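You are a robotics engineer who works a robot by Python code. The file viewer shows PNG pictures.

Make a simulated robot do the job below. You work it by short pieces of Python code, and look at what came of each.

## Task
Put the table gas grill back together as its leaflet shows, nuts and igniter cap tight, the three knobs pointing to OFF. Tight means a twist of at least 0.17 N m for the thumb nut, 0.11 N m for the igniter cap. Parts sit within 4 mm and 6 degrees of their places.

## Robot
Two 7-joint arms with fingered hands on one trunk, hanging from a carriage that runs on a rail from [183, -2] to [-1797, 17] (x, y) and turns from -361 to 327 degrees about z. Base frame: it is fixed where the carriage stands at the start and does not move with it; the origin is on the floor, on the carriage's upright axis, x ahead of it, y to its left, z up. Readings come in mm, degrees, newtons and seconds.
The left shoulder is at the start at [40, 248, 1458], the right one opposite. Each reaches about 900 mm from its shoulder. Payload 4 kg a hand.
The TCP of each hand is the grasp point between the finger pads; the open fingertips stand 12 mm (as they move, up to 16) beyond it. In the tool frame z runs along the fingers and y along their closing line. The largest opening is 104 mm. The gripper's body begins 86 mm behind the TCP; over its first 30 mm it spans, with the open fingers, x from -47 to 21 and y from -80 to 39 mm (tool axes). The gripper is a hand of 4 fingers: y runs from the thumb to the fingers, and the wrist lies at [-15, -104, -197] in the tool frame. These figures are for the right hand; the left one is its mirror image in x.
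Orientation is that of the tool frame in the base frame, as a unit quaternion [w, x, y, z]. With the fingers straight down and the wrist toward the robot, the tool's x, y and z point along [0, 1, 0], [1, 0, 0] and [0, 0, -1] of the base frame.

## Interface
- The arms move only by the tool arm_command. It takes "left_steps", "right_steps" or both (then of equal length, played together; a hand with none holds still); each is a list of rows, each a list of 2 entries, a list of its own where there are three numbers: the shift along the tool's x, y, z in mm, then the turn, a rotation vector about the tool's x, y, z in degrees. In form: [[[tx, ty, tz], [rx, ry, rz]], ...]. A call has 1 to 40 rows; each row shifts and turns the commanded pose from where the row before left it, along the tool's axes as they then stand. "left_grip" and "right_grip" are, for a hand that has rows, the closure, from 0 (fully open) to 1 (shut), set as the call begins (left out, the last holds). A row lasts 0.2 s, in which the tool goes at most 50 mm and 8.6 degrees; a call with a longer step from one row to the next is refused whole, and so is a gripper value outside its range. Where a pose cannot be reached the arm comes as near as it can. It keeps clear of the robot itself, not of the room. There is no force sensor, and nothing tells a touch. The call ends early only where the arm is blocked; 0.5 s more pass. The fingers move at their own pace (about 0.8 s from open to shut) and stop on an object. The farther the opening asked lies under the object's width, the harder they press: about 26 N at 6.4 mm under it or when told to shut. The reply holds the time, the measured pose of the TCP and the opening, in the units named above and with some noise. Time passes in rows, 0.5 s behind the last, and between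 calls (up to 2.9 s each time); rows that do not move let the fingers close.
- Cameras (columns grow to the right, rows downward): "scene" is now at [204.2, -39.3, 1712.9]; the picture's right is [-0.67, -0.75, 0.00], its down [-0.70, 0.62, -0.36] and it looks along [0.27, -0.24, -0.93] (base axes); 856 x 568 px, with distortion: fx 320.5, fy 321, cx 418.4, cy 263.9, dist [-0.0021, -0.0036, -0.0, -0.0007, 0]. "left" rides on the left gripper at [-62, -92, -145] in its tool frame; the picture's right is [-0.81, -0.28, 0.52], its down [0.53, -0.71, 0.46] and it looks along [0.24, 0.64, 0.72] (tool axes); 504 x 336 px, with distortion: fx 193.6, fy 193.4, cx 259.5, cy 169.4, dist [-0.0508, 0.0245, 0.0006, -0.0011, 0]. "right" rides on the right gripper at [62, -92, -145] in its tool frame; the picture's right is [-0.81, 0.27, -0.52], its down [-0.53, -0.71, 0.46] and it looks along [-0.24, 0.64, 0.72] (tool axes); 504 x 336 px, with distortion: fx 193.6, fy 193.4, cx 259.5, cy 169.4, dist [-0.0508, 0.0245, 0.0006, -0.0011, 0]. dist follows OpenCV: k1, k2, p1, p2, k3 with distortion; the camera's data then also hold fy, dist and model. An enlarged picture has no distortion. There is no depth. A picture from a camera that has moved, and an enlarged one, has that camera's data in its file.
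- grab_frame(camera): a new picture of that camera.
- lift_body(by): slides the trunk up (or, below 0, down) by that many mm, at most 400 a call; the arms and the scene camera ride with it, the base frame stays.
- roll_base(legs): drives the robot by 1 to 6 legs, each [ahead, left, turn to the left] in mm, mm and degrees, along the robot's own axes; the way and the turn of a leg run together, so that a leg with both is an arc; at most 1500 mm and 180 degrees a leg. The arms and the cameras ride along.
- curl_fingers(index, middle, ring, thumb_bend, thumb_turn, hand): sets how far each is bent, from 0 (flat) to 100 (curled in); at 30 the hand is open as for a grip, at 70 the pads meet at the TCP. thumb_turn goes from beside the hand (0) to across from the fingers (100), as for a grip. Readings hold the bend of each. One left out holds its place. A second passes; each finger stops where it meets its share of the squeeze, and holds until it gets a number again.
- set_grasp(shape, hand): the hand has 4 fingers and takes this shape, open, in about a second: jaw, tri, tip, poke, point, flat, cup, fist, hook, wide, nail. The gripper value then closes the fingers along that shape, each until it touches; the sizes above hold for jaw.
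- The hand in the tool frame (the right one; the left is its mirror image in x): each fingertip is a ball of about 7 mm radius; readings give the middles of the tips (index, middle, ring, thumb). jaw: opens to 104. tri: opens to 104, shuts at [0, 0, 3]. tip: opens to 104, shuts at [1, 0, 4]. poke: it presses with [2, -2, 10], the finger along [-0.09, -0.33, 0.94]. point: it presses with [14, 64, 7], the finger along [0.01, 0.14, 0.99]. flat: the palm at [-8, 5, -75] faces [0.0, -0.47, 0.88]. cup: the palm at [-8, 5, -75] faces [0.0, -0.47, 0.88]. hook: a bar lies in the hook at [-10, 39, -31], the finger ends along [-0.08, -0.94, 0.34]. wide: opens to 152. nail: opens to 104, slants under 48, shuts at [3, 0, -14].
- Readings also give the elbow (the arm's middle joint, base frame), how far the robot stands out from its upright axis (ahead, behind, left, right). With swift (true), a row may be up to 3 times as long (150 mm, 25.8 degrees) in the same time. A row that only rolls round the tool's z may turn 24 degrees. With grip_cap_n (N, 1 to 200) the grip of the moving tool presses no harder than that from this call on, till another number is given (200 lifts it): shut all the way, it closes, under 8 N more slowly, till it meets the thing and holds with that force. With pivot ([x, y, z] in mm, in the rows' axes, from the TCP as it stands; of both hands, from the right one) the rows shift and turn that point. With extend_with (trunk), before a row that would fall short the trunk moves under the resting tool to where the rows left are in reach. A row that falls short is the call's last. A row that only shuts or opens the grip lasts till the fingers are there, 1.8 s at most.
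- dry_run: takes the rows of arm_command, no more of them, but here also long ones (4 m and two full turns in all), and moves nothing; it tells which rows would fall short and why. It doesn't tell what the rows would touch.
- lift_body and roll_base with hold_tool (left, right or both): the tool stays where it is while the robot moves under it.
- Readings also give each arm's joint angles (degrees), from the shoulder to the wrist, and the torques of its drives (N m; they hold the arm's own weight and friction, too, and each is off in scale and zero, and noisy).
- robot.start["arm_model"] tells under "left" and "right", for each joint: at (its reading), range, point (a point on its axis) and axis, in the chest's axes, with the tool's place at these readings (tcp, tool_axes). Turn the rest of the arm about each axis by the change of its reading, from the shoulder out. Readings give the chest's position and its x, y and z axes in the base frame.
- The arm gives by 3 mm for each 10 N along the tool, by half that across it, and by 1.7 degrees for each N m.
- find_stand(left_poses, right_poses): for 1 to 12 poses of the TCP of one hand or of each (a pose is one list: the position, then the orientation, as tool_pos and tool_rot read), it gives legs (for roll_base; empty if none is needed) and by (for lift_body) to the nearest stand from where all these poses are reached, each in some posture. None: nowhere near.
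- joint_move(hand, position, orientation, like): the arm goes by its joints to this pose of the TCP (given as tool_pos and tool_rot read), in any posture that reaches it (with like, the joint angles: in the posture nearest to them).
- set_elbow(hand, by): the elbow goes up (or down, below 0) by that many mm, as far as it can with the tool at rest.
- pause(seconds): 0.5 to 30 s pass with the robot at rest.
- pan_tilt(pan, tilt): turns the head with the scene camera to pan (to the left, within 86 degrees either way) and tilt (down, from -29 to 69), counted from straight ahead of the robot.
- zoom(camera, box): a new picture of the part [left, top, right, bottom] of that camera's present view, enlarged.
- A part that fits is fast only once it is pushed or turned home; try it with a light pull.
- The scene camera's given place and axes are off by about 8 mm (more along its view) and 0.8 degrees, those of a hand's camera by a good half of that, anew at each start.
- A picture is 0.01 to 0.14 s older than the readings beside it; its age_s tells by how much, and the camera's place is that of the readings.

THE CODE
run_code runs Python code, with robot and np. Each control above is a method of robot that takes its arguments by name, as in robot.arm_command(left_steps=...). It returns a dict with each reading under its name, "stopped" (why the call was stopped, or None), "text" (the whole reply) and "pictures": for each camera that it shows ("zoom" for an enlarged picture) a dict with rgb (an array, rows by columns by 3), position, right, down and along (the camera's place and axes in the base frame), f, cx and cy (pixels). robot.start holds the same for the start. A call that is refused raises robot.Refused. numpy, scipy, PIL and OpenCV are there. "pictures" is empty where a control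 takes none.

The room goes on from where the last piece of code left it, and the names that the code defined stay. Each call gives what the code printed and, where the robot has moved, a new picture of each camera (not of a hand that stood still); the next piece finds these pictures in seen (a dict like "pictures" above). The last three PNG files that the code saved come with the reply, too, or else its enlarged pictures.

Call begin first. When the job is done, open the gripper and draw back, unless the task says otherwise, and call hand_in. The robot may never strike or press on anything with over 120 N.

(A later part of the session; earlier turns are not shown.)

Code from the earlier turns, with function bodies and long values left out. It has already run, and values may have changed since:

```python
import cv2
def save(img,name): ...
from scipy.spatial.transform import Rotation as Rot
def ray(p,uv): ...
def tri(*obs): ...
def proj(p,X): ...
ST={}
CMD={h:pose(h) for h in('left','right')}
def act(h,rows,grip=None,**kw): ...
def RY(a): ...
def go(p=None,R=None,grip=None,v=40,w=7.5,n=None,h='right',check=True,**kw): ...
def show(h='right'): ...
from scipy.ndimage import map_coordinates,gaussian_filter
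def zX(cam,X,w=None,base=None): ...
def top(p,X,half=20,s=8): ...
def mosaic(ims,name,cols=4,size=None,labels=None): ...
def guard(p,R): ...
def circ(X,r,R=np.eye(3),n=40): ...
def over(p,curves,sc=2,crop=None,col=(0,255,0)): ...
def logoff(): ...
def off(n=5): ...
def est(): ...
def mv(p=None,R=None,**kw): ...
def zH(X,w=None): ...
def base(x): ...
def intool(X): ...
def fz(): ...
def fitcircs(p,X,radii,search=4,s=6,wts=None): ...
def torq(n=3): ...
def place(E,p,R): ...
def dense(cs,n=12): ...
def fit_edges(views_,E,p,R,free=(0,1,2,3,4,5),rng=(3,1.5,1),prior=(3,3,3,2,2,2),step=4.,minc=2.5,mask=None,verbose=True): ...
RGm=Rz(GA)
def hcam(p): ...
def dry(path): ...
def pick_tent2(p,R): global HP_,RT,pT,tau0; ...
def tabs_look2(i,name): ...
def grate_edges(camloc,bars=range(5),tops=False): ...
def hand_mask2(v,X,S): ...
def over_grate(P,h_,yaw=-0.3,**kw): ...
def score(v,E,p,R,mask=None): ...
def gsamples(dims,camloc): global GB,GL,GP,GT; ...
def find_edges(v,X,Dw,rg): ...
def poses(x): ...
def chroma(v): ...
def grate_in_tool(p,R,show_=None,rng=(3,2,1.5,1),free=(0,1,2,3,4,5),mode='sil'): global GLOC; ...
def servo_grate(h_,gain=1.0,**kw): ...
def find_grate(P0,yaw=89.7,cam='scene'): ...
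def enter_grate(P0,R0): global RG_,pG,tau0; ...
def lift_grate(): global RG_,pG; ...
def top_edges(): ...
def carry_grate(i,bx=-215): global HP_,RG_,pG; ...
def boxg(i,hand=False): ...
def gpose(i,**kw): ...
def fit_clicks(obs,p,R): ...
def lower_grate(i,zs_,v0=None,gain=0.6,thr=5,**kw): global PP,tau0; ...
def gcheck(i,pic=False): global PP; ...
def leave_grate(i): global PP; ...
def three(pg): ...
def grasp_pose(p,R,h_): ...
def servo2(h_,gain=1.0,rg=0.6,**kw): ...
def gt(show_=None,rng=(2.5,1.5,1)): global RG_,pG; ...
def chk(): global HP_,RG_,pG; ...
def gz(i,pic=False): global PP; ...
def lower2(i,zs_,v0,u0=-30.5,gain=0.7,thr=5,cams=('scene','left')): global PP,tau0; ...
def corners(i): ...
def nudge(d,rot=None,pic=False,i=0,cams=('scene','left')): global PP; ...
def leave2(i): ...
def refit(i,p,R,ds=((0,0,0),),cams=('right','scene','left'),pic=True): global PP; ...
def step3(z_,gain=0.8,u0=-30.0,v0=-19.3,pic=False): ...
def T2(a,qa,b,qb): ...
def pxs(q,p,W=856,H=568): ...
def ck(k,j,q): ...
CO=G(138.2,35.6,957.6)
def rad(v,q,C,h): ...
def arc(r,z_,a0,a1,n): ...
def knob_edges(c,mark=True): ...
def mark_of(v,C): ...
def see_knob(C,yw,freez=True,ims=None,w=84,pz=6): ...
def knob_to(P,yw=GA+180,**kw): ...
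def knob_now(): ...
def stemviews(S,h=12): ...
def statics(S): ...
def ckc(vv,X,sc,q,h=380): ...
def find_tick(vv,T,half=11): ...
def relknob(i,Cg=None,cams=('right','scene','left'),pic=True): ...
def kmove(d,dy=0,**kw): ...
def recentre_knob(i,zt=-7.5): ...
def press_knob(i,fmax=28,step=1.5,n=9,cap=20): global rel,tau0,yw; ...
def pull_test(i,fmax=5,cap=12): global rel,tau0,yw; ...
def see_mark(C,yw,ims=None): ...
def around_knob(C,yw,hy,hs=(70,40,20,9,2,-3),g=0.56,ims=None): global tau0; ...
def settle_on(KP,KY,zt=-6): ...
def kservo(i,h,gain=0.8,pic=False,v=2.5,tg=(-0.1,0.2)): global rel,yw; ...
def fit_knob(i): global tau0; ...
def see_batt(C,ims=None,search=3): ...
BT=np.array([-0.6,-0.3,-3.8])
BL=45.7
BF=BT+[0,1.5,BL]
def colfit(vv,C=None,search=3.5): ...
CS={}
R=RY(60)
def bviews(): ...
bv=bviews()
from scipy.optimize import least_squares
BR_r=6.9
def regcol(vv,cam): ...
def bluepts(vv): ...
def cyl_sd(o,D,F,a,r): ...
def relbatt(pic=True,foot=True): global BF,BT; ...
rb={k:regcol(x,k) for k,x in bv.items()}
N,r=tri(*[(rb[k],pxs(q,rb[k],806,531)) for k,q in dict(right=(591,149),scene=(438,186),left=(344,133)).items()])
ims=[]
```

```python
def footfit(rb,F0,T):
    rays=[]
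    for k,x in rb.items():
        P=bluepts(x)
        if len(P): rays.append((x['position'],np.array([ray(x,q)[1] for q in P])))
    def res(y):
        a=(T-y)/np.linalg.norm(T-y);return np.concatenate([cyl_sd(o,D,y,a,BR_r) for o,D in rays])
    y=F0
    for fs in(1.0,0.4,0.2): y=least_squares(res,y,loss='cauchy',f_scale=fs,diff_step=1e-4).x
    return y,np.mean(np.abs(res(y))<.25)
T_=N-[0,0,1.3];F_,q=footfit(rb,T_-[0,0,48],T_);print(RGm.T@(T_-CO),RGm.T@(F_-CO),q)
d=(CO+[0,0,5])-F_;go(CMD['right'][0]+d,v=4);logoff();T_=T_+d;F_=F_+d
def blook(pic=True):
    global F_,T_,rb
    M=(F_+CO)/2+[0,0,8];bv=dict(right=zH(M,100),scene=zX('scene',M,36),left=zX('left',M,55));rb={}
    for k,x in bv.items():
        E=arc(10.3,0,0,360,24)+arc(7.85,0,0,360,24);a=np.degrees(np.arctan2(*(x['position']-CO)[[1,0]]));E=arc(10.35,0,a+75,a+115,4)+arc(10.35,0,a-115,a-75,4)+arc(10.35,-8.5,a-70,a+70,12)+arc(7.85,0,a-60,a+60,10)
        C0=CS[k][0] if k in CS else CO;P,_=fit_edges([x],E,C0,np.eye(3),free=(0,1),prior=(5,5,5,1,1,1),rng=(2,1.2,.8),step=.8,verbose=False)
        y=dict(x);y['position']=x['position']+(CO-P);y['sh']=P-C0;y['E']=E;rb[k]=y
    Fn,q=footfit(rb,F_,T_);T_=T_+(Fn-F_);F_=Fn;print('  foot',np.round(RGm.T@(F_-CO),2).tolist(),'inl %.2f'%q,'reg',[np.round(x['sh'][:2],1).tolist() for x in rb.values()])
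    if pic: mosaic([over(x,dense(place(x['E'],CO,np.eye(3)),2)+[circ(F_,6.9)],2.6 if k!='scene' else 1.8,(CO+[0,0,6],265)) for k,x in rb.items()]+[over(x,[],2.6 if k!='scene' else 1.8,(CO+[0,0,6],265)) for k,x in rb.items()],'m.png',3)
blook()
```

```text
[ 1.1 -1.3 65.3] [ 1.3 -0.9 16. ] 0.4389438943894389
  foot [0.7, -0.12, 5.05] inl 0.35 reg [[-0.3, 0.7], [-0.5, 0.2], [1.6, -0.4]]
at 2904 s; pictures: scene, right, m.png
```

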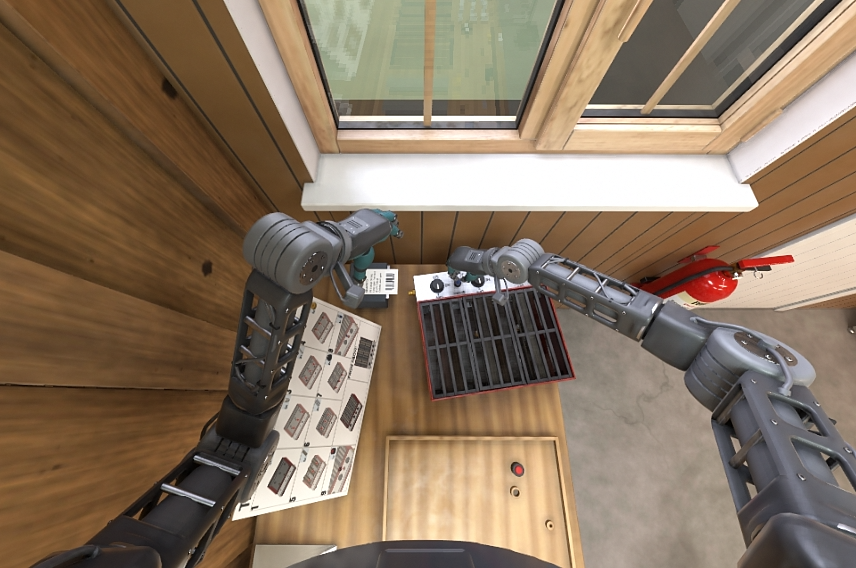

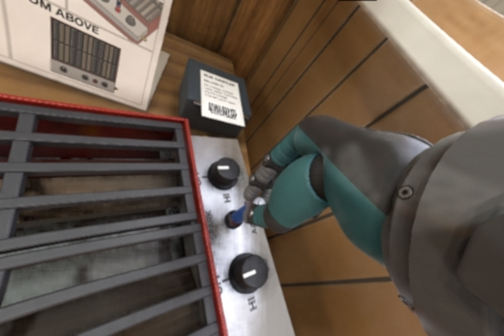

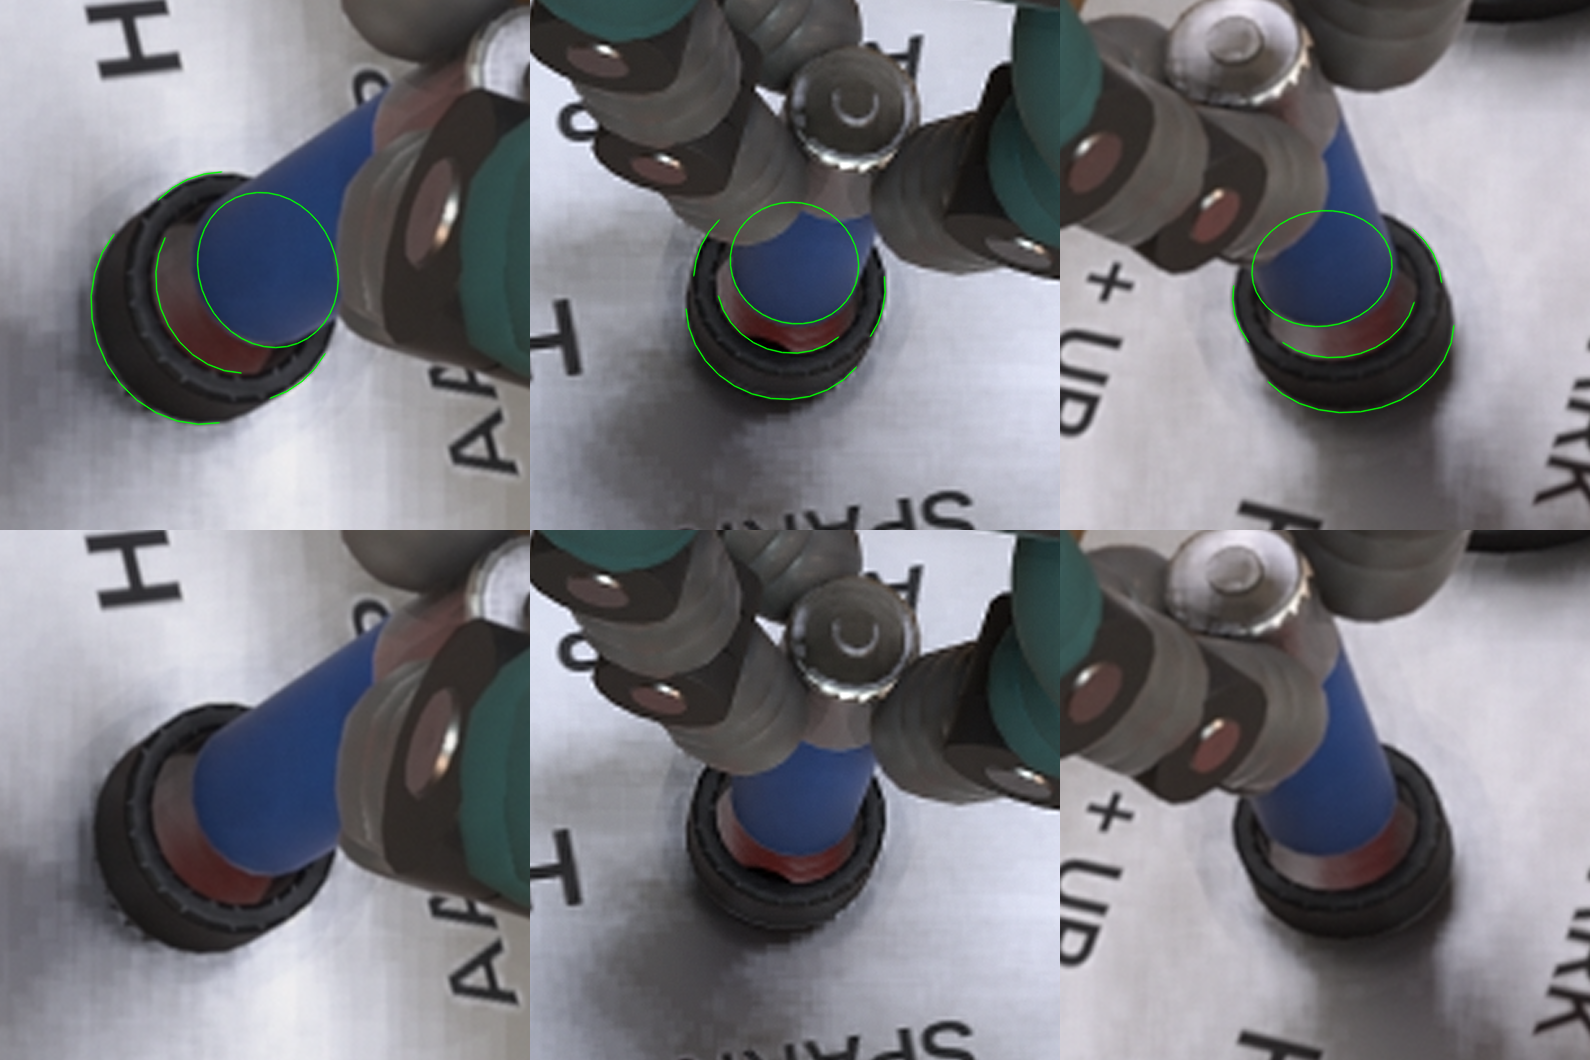

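```python
def bmove(d,v=2.5):
    global F_,T_
    d=RGm@np.array(d,float);go(CMD['right'][0]+d,v=v);F_=F_+d;T_=T_+d;return logoff()
r_=RGm.T@(F_-CO);bmove([-r_[0],-r_[1],2.3-r_[2]]);blook(False);tau0=torq(2)
r_=RGm.T@(F_-CO);bmove([-r_[0]*.7,-r_[1]*.7,0.6-r_[2]]);print(RGm.T@fz());blook(False)
for k in range(3):
    e=bmove([0,0,-2]);f=RGm.T@fz();print(f,e,ST['right_opening'])
    if f[2]>4: break
mosaic([over(x,[],2.6 if k!=1 else 1.8,(CO+[0,0,16],265)) for k,x in enumerate([zH(CO+[0,0,16],100),zX('scene',CO+[0,0,16],36),zX('left',CO+[0,0,16],55)])],'m.png',3)
```

```text
foot [-0.13, -0.69, 1.99] inl 0.43 reg [[-0.3, 1.2], [-0.5, 0.1], [1.6, -0.3]]
[-0.9 -0.6  1.6]
  foot [-0.09, -0.54, 0.58] inl 0.39 reg [[-0.2, 1.7], [-0.5, 0.1], [1.5, -0.3]]
[ 0.1  0.3 -0.3] [-0.6 -1.1  0.6] 5.4
[0.9 0.3 2.1] [-0.1 -1.   2.2] 4.5
[0.7 0.7 4.9] [-0.  -0.8  2.8] 3.6
at 2907 s; pictures: scene, right, m.png
```

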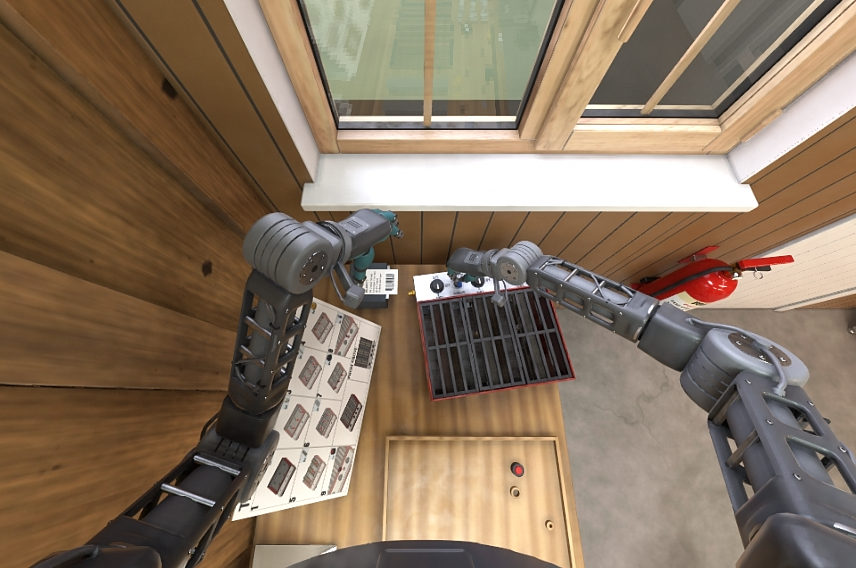

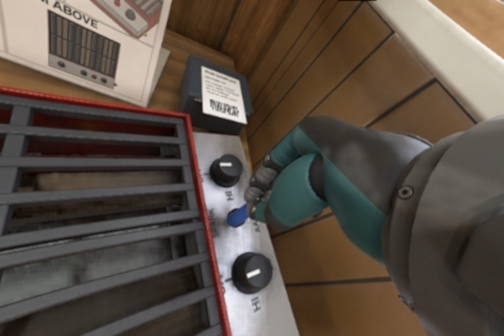

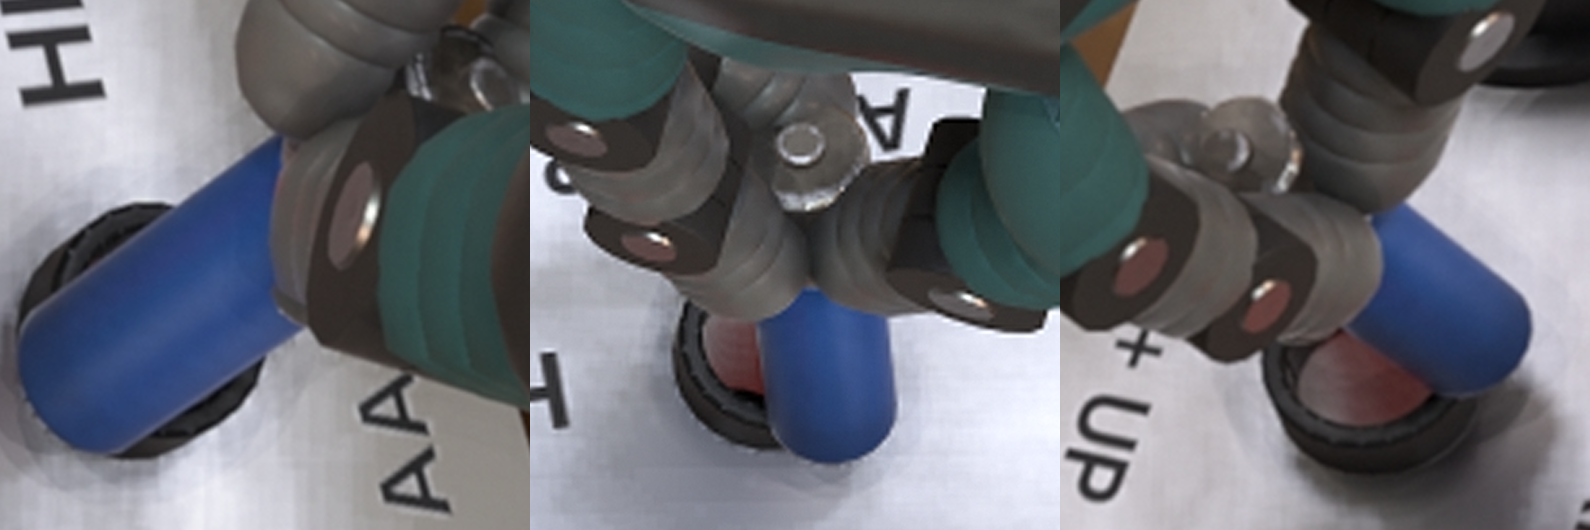

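```python
print(ST['right_opening'],ST['right_fingertips'])
bmove([0,0,6],v=2);bmove([0,0,10],v=3);print(ST['right_opening'],ST['right_fingertips'],fz())
M=CO+[0,0,28];bv=dict(right=zH(M,110),scene=zX('scene',M,36),left=zX('left',M,55))
mosaic([cv2.resize(x['rgb'],(806,531)) for x in bv.values()],'m.png',2)
```

```text
3.6 [[8.9, 5.3, 2.7], [-9.1, 8.5, 3.7], [-24.8, -3.9, -64.8], [0.4, -6.9, 1.8]]
4.1 [[8.9, 5.3, 2.7], [-10.7, 9.5, 4.8], [-24.8, -4.5, -66.7], [0.4, -6.9, 1.8]] [ 0.1  0.7 -0.5]
at 2909 s; pictures: scene, right, m.png
```

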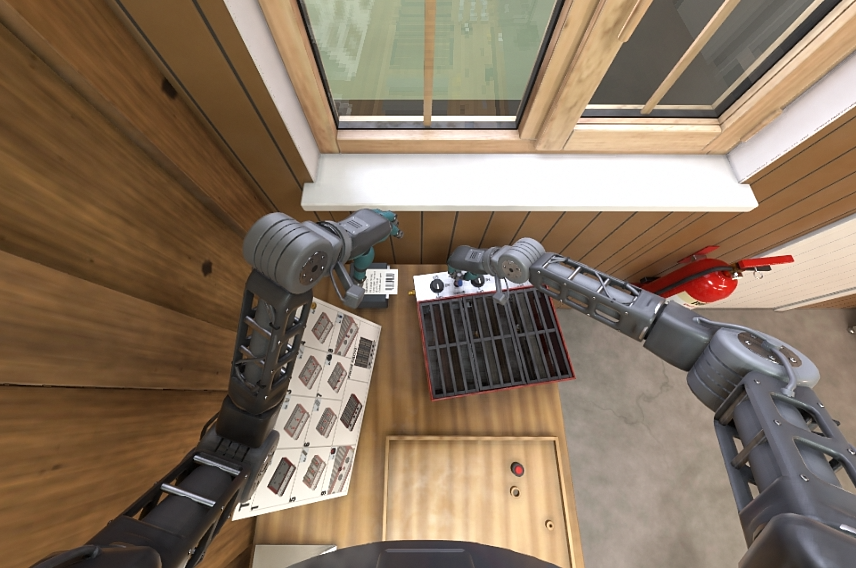

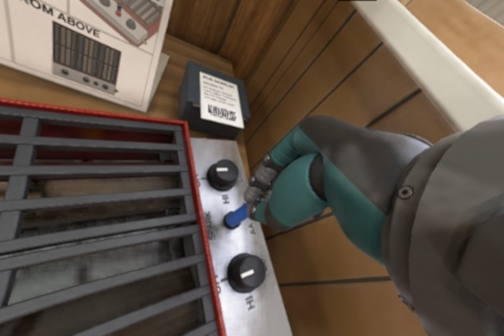

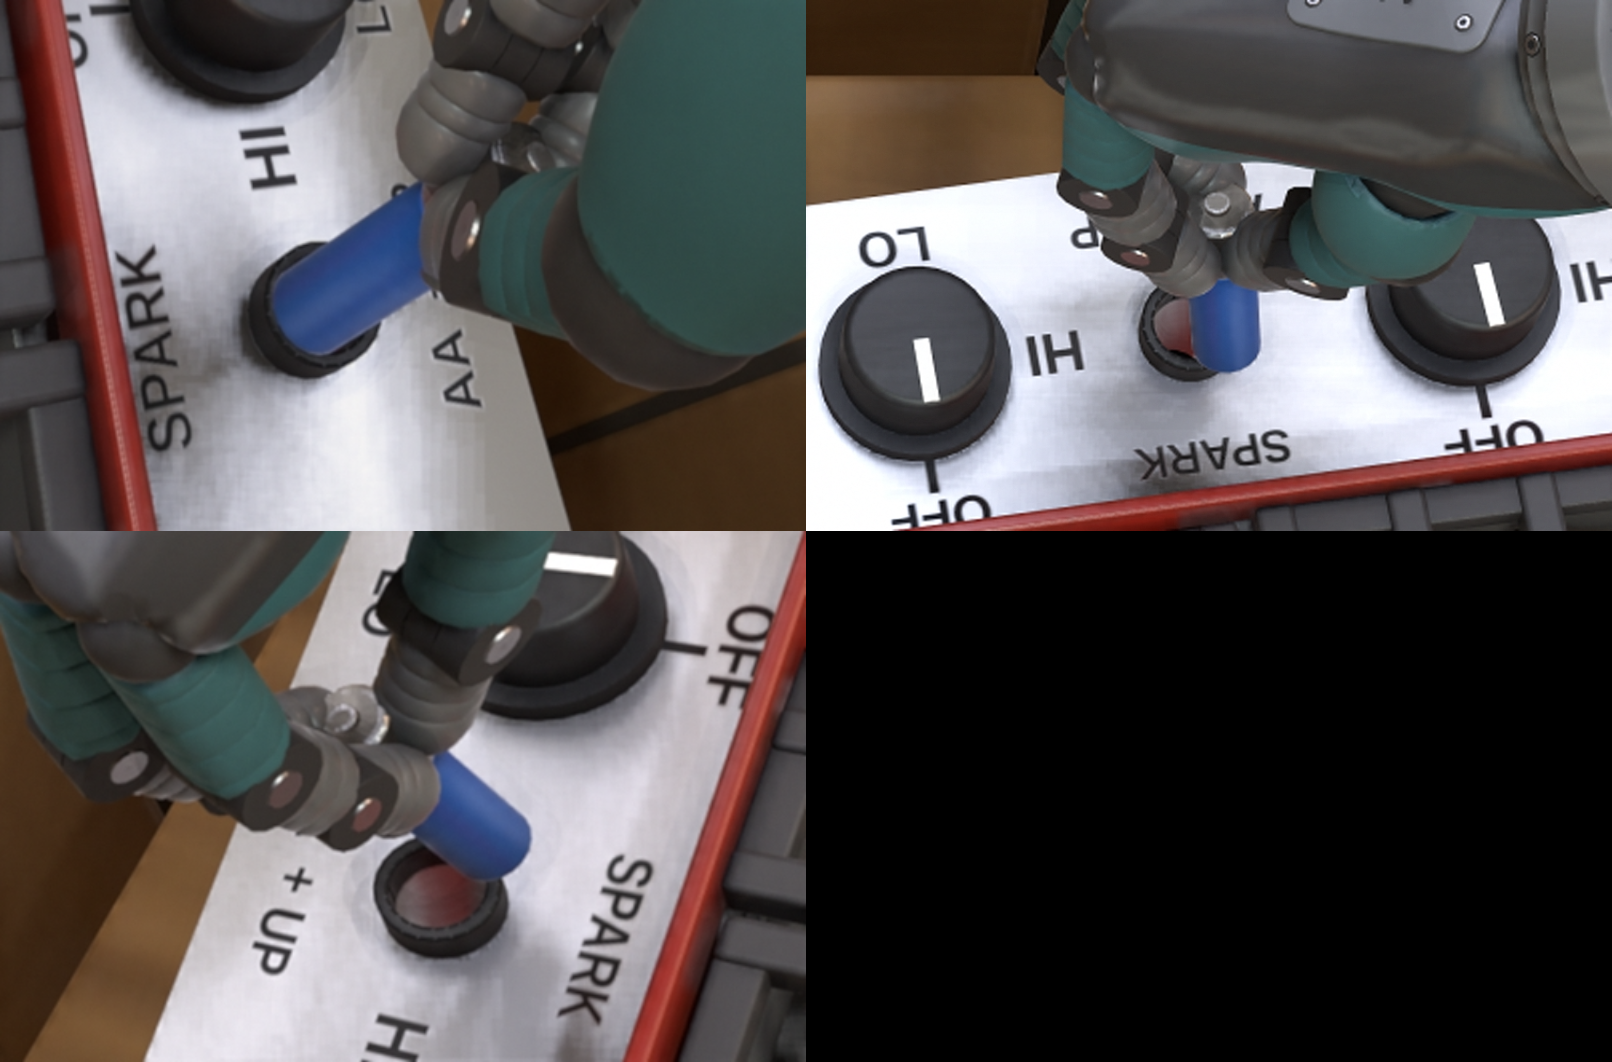

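```python
def regall(bv):
    rb={}
    for k,x in bv.items():
        a=np.degrees(np.arctan2(*(x['position']-CO)[[1,0]]));E=arc(10.35,0,a+75,a+115,4)+arc(10.35,0,a-115,a-75,4)+arc(10.35,-8.5,a-70,a+70,12)+arc(7.85,0,a-60,a+60,10)
        C0=CO+CR[k];P,_=fit_edges([x],E,C0,np.eye(3),free=(0,1),prior=(2,2,5,1,1,1),rng=(1.6,1.1,.8),step=.8,verbose=False)
        y=dict(x);y['position']=x['position']+(CO-P);y['sh']=P-C0;y['E']=E;rb[k]=y;CR[k]=P-CO
    return rb
CR=dict(right=np.array([-.2,1.5,0]),scene=CS['scene'][0]-CO+[-.5,.1,0],left=CS['left'][0]-CO+[1.5,-.3,0])
def axisfit(rb,F0,a0,Tn=None):
    rays=[]
    for k,x in rb.items():
        P=bluepts(x)
        if len(P): rays.append((x['position'],np.array([ray(x,q)[1] for q in P])))
    def ax(y): a=np.r_[y[3:],1.];return a/np.linalg.norm(a)
    def res(y):
        r=[cyl_sd(o,D,y[:3],ax(y),BR_r) for o,D in rays]
        if Tn is not None: d=Tn-y[:3];r.append(np.tile(d-ax(y)*(d@ax(y)),6)*.5)
        return np.concatenate(r)
    y=np.r_[F0,a0[:2]/a0[2]]
    for fs in(1.0,0.4,0.2): y=least_squares(res,y,loss='cauchy',f_scale=fs,x_scale=[1,1,1,.03,.03],diff_step=None).x
    return y[:3],ax(y),np.mean(np.abs(res(y))<.25)
def bshow(rb,F,a,name='m.png'):
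    Rb=Rot.align_vectors([a],[[0,0,1]])[0].as_matrix()
    mosaic([over(x,dense(place(x['E'],CO,np.eye(3)),2)+[circ(F+a*s,6.9,Rb) for s in(0,28,49.3)],1.9 if k!='scene' else 1.3,(F+a*14,265)) for k,x in rb.items()],name,3)
rb=regall(bv);N,r=tri(*[(rb[k],pxs(q,rb[k],806,531)) for k,q in dict(scene=(411,203),left=(341,188)).items()]);print(RGm.T@(N-CO),r)
F0,r=tri(*[(rb[k],pxs(q,rb[k],806,531)) for k,q in dict(right=(312,312),scene=(419,341),left=(492,316)).items()]);print(RGm.T@(F0-CO),r)
for Tn in(None,N):
    F_,a_,q=axisfit(rb,F0,N-F0,Tn);print(RGm.T@(F_-CO),np.degrees(RGm.T@a_),q,(N-F_)@a_)
bshow(rb,F_,a_);print(intool(N),intool(F_))
```

```text
[ 4.7  0.6 59.1] [0.1 0.1]
[-9.8 -3.2 14.6] [0.7 0.3 0.9]
[-11.   -3.2  16. ] [19.6  6.5 53.4] 0.3901639344262295 46.00960687937017
[-11.   -3.2  16. ] [19.6  6.3 53.5] 0.4086687306501548 46.00905612466789
[-6.5  5.6  0.3] [ 3.5 -7.1 43.4]
at 2909 s; pictures: m.png
```

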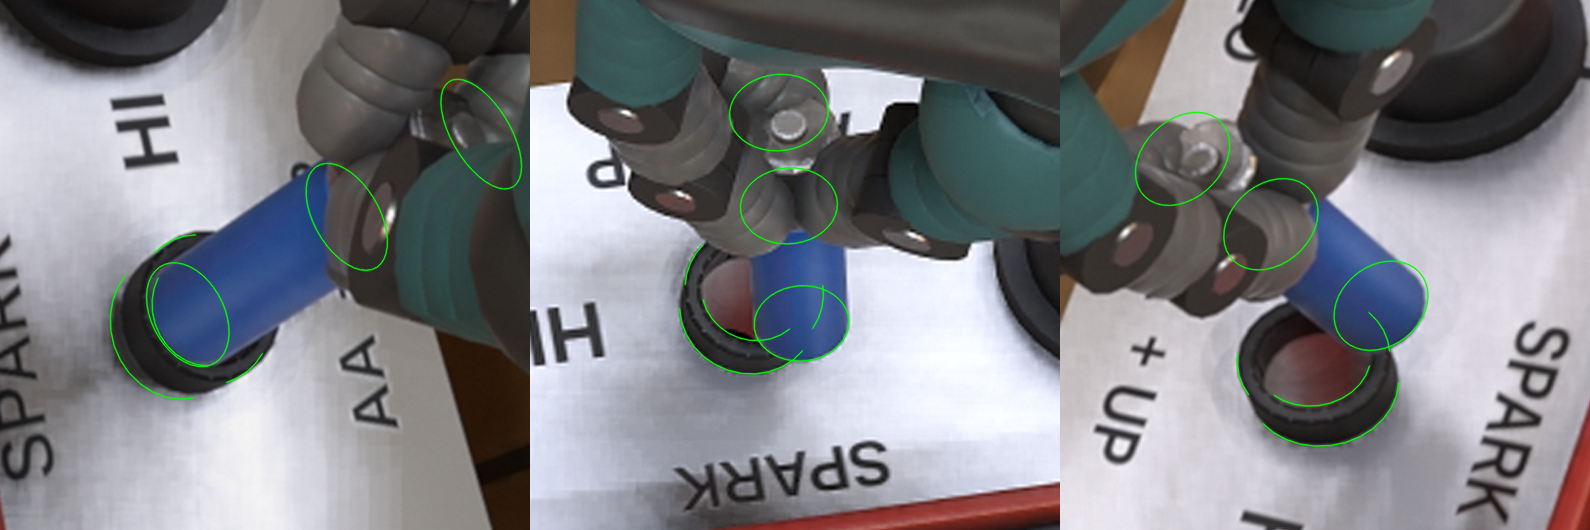

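```python
def bfix(h,gain=1.0,rg=1.0,**kw):
    global F_,a_
    sh=-CR['right'];Fe=F_-sh;pc,Rc=CMD['right'];pe,Re=est()
    D=Rot.from_rotvec(rg*Rot.align_vectors([[0,0,1]],[a_])[0].as_rotvec()).as_matrix();d=(CO+[0,0,h]-F_)*[gain,gain,1]
    pn=Fe+d+D@(pe-Fe)+(pc-pe);guard(pn,D@Rc);go(pn,D@Rc,**kw);F_=F_+d;a_=D@a_;return logoff()
def bsee(cams=('right','left'),pic=True):
    global F_,a_,rb
    M=CO+[0,0,14];bv={k:(zH(M,100) if k=='right' else zX(k,M,36 if k=='scene' else 55)) for k in cams};rb=regall(bv)
    F_,a_,q=axisfit(rb,F_,a_);print('  foot',np.round(RGm.T@(F_-CO),2).tolist(),'lean',np.round(np.degrees(RGm.T@a_)[:2],1).tolist(),'inl %.2f'%q,'reg',[np.round(x['sh'][:2],1).tolist() for x in rb.values()],'open',ST['right_opening'])
    if pic: bshow(rb,F_,a_)
    return q
bfix(7,v=6,w=4);bsee();show();print(ST['right_fingertips']);save(zX('scene',CO+[0,0,14],50)['rgb'],'s.png')
```

```text
foot [-1.22, -0.72, 6.24] lean [16.0, 4.9] inl 0.46 reg [[0.1, 0.5], [0.2, 0.1]] open 4.4
t 2911.0 pos [ 414.2 -109.6 1007.7] yaw 62.0 err [-1.1 -2.   0.9] [0.11, 0.18, 0.21] open 4.4 q [34.8, 42.6, -78.9, 85.3, 58.1, -5.8, -23.3] elb [101.8, -445.0, 1349.0]
[[8.1, 5.4, 2.4], [-10.7, 9.5, 4.8], [-24.8, -4.5, -66.7], [-1.0, -5.8, 1.6]]
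at 2911 s; pictures: scene, right, m.png, s.png
```

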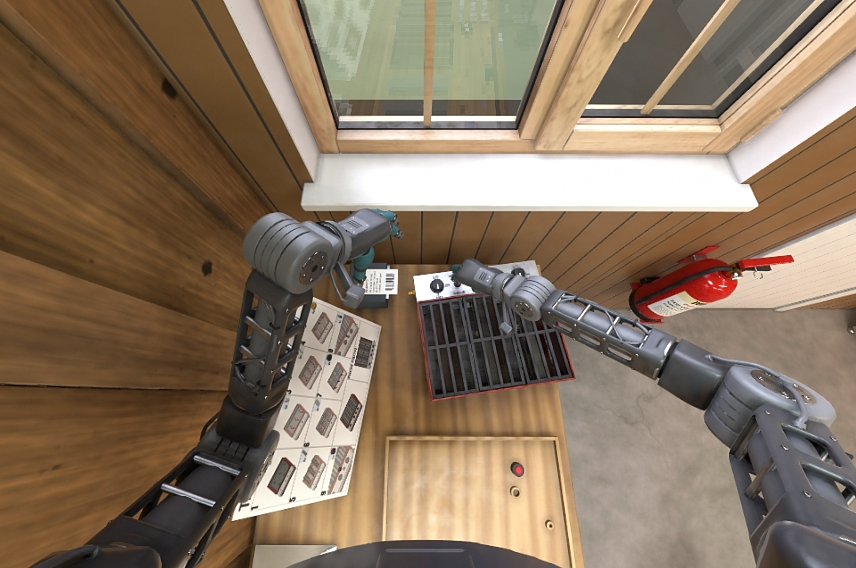

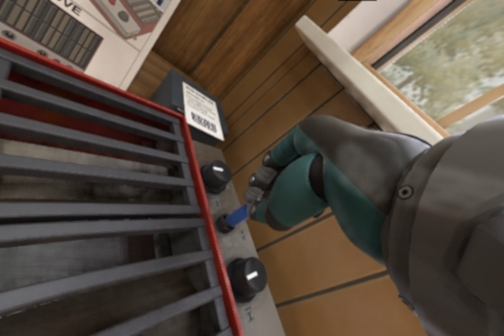

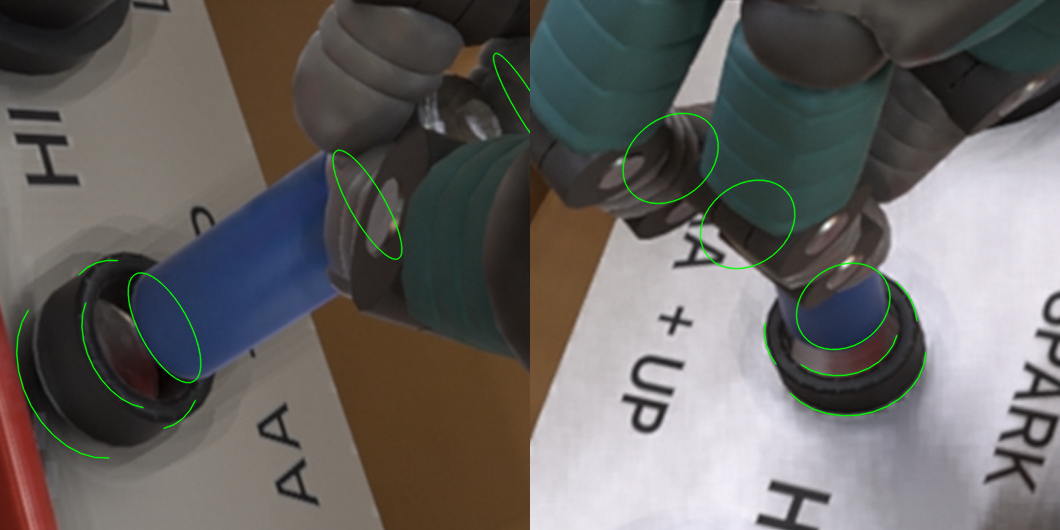

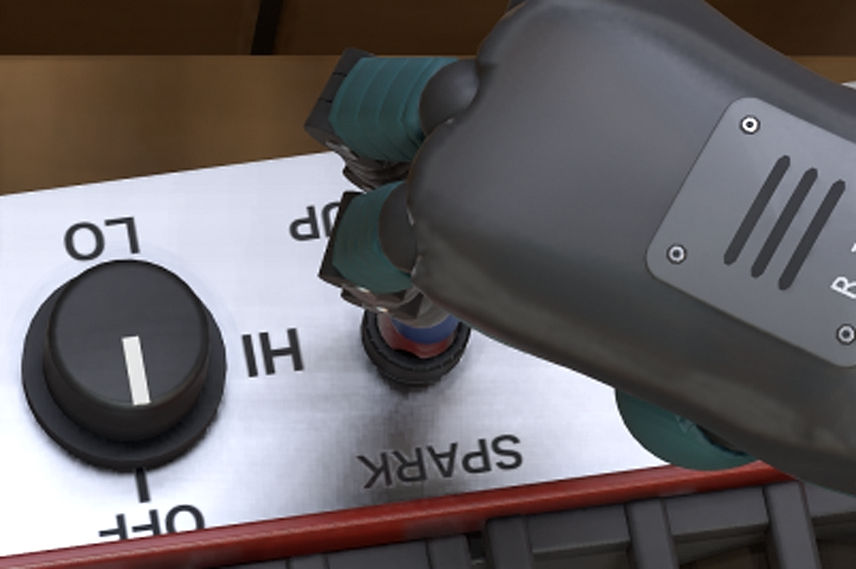

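```python
HC=7.3
def regall(bv):
    rb={}
    for k,x in bv.items():
        a=np.degrees(np.arctan2(*(x['position']-CO)[[1,0]]));E=arc(10.35,0,a+80,a+115,4)+arc(10.35,0,a-115,a-80,4)+arc(10.35,-HC,a-70,a+70,12)+arc(7.85,0,a-60,a+60,10)
        C0=CO+CR[k];P,_=fit_edges([x],E,C0,np.eye(3),free=(0,1),prior=(2,2,5,1,1,1),rng=(1.6,1.1,.7),step=.8,verbose=False,minc=1.5)
        y=dict(x);y['position']=x['position']+(CO-P);y['sh']=P-C0;y['E']=E;rb[k]=y;CR[k]=P-CO
    return rb
def bsee(cams=('right','scene','left'),pic=True):
    global F_,a_,rb
    M=CO+[0,0,10];bv={k:(zH(M,84) if k=='right' else zX(k,M,36 if k=='scene' else 55)) for k in cams};rb=regall(bv);a_=np.array([0,0,1.])
    rays=[]
    for k,x in rb.items():
        P=bluepts(x)
        if len(P)>10:
            D=np.array([ray(x,q)[1] for q in P]);hd=(F_-x['position'])[:2];hd/=np.linalg.norm(hd);X=x['position']+D*((F_[2]-x['position'][2])/D[:,2])[:,None];ok=(X[:,:2]-F_[:2])@hd<(25 if k=='right' else 0.5);rays.append((x['position'],D[ok]))
    res=lambda y:np.concatenate([cyl_sd(o,D,y,a_,BR_r) for o,D in rays if len(D)])
    y=F_
    for fs in(1.0,0.4,0.2): y=least_squares(res,y,loss='cauchy',f_scale=fs).x
    F_=y;q=np.mean(np.abs(res(y))<.25);print('  foot',np.round(RGm.T@(F_-CO),2).tolist(),'inl %.2f'%q,[len(D) for o,D in rays],'reg',[np.round(x['sh'][:2],1).tolist() for x in rb.values()],'open',ST['right_opening'])
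    if pic: mosaic([over(x,dense(place(x['E'],CO,np.eye(3)),2)+[circ(F_+[0,0,s],6.9) for s in(0,20)],dict(right=2.2,scene=2.2,left=3)[k],(CO+[0,0,5],265)) for k,x in rb.items()]+[over(x,[],dict(right=2.2,scene=2.2,left=3)[k],(CO+[0,0,5],265)) for k,x in rb.items()],'m.png',3)
    return q
F_=CO+[0,0,7];bsee();bsee()
```

```text
foot [0.57, -0.7, 5.0] inl 0.47 [60, 98, 60] reg [[2.1, 1.0], [-0.2, 0.0], [-0.2, 0.2]] open 4.4
  foot [0.6, -0.73, 4.98] inl 0.46 [57, 97, 58] reg [[0.0, 0.0], [-0.0, -0.0], [-0.0, 0.0]] open 4.4
at 2911 s; pictures: m.png
```

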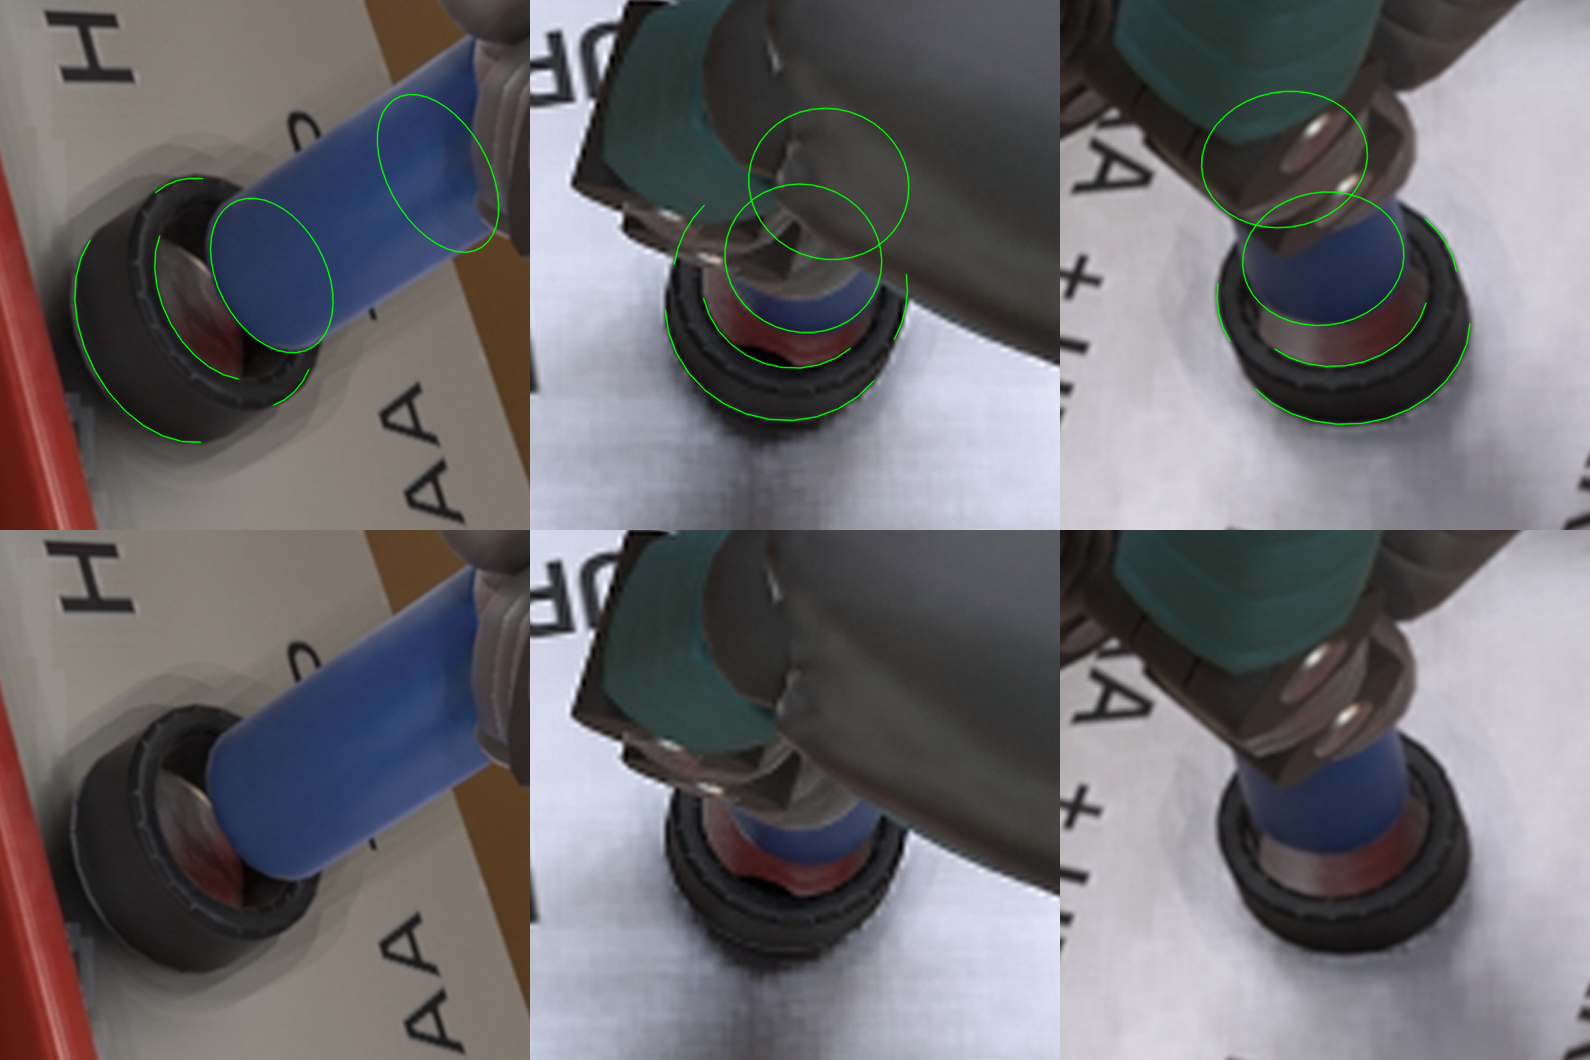

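```python
def bstep(h,gain=0.8):
    r_=RGm.T@(F_-CO);e=bmove([-r_[0]*gain,-r_[1]*gain,h-r_[2]]);f=RGm.T@fz();print('h',h,'f',f,end='');bsee(pic=False);return f,RGm.T@(F_-CO)
tau0=torq(1);bstep(2.2,1.0);tau0=torq(1)
for k in range(4):
    f,r_=bstep(1.0)
    if np.linalg.norm(r_[:2])<0.35: break
if np.linalg.norm(r_[:2])<0.45:
    for h in(0,-1,-2.5,-4):
        f,r_=bstep(h,0.5)
        if f[2]>3 or r_[2]>h+0.9 or np.linalg.norm(r_[:2])>1.2: break
bsee()
```

```text
h 2.2 f [-1.7 -0.7  1.5]  foot [0.52, 0.04, 2.54] inl 0.48 [57, 129, 63] reg [[-1.5, -1.2], [-0.0, 0.0], [-0.0, -0.1]] open 3.0
h 1.0 f [ 0.3 -0.3 -0.2]  foot [0.61, 0.04, 1.31] inl 0.47 [57, 88, 65] reg [[-1.3, -0.5], [-0.0, -0.0], [0.0, 0.0]] open 2.9
h 1.0 f [ 1.6  1.2 -2.1]  foot [-1.15, 0.66, 1.42] inl 0.41 [59, 109, 90] reg [[0.6, -0.3], [-0.0, 0.1], [-0.1, 0.1]] open 3.7
h 1.0 f [ 1.6  0.8 -1. ]  foot [-1.23, -0.14, 0.63] inl 0.38 [60, 105, 75] reg [[1.1, 0.7], [0.0, -0.1], [-0.0, -0.1]] open 3.7
h 1.0 f [ 0.6  0.1 -0.9]  foot [-0.81, 0.88, 1.03] inl 0.50 [59, 86, 70] reg [[-0.1, 0.3], [-0.2, 0.1], [-0.0, 0.2]] open 1.5
  foot [-0.81, 0.86, 0.99] inl 0.53 [58, 81, 57] reg [[0.0, 0.0], [-0.0, -0.0], [-0.0, 0.0]] open 1.5
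at 2914 s; pictures: scene, right, m.png
```

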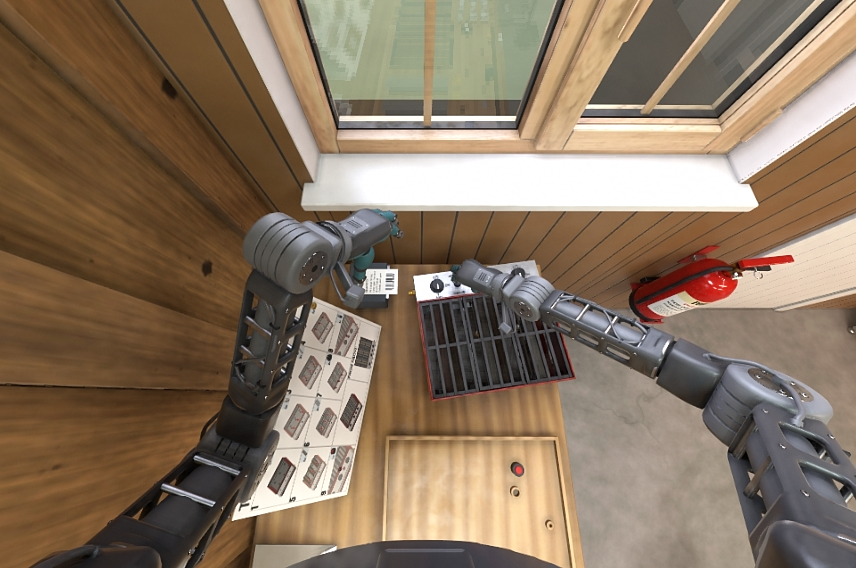

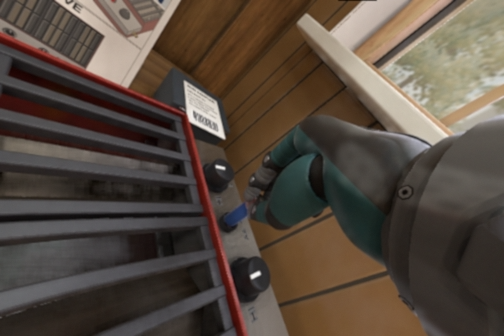

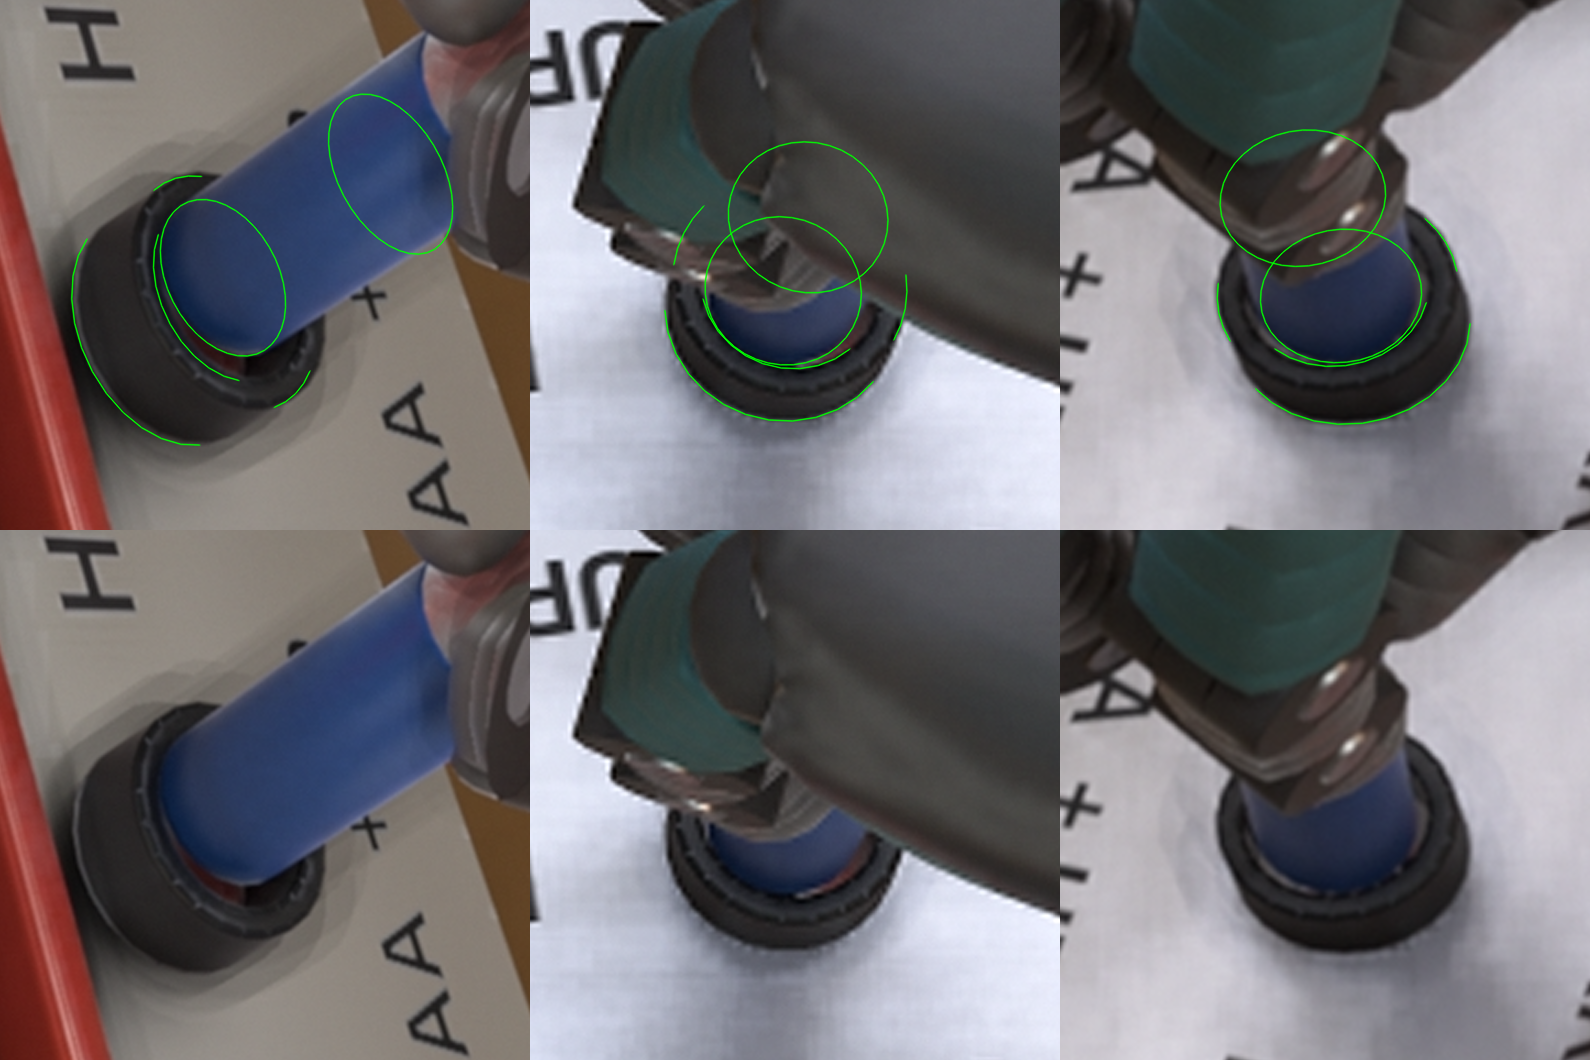

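```python
for k in range(3):
    r_=RGm.T@(F_-CO);pc,Rc=CMD['right'];d1=RGm@[-r_[0]*.75,-r_[1]*.75,0];d2=np.array([0,0,-r_[2]-1.5])
    act('right',[[list(Rc.T@d1),[0,0,0]],[list(Rc.T@d2),[0,0,0]]]);CMD['right']=(pc+d1+d2,Rc);F_=F_+d1+d2;logoff();f=RGm.T@fz();print(f,end='');bsee(pic=False);r_=RGm.T@(F_-CO)
    if r_[2]<-0.6 and np.linalg.norm(r_[:2])<1.3:
        for d in(4,6):
            bmove([0,0,-d],v=6);f=RGm.T@fz();print(f,ST['right_opening'])
            if f[2]>4: break
        break
    if np.linalg.norm(r_[:2])>2 or f[2]>3: break
mosaic([over(x,[],(1.6,1.8,2.4)[k],(CO+[0,0,12],265)) for k,x in enumerate([zH(CO+[0,0,16],100),zX('scene',CO+[0,0,16],36),zX('left',CO+[0,0,16],55)])],'m.png',3)
```

```text
[-1.6 -1.2  1.5]  foot [0.71, -0.26, -0.84] inl 0.47 [57, 71, 48] reg [[-1.1, -0.3], [0.1, -0.1], [0.0, -0.0]] open 0.2
[-0.3 -0.3  0.5] 0.2
[ 0.2  0.3 -0.3] 0.2
at 2916 s; pictures: scene, right, m.png
```

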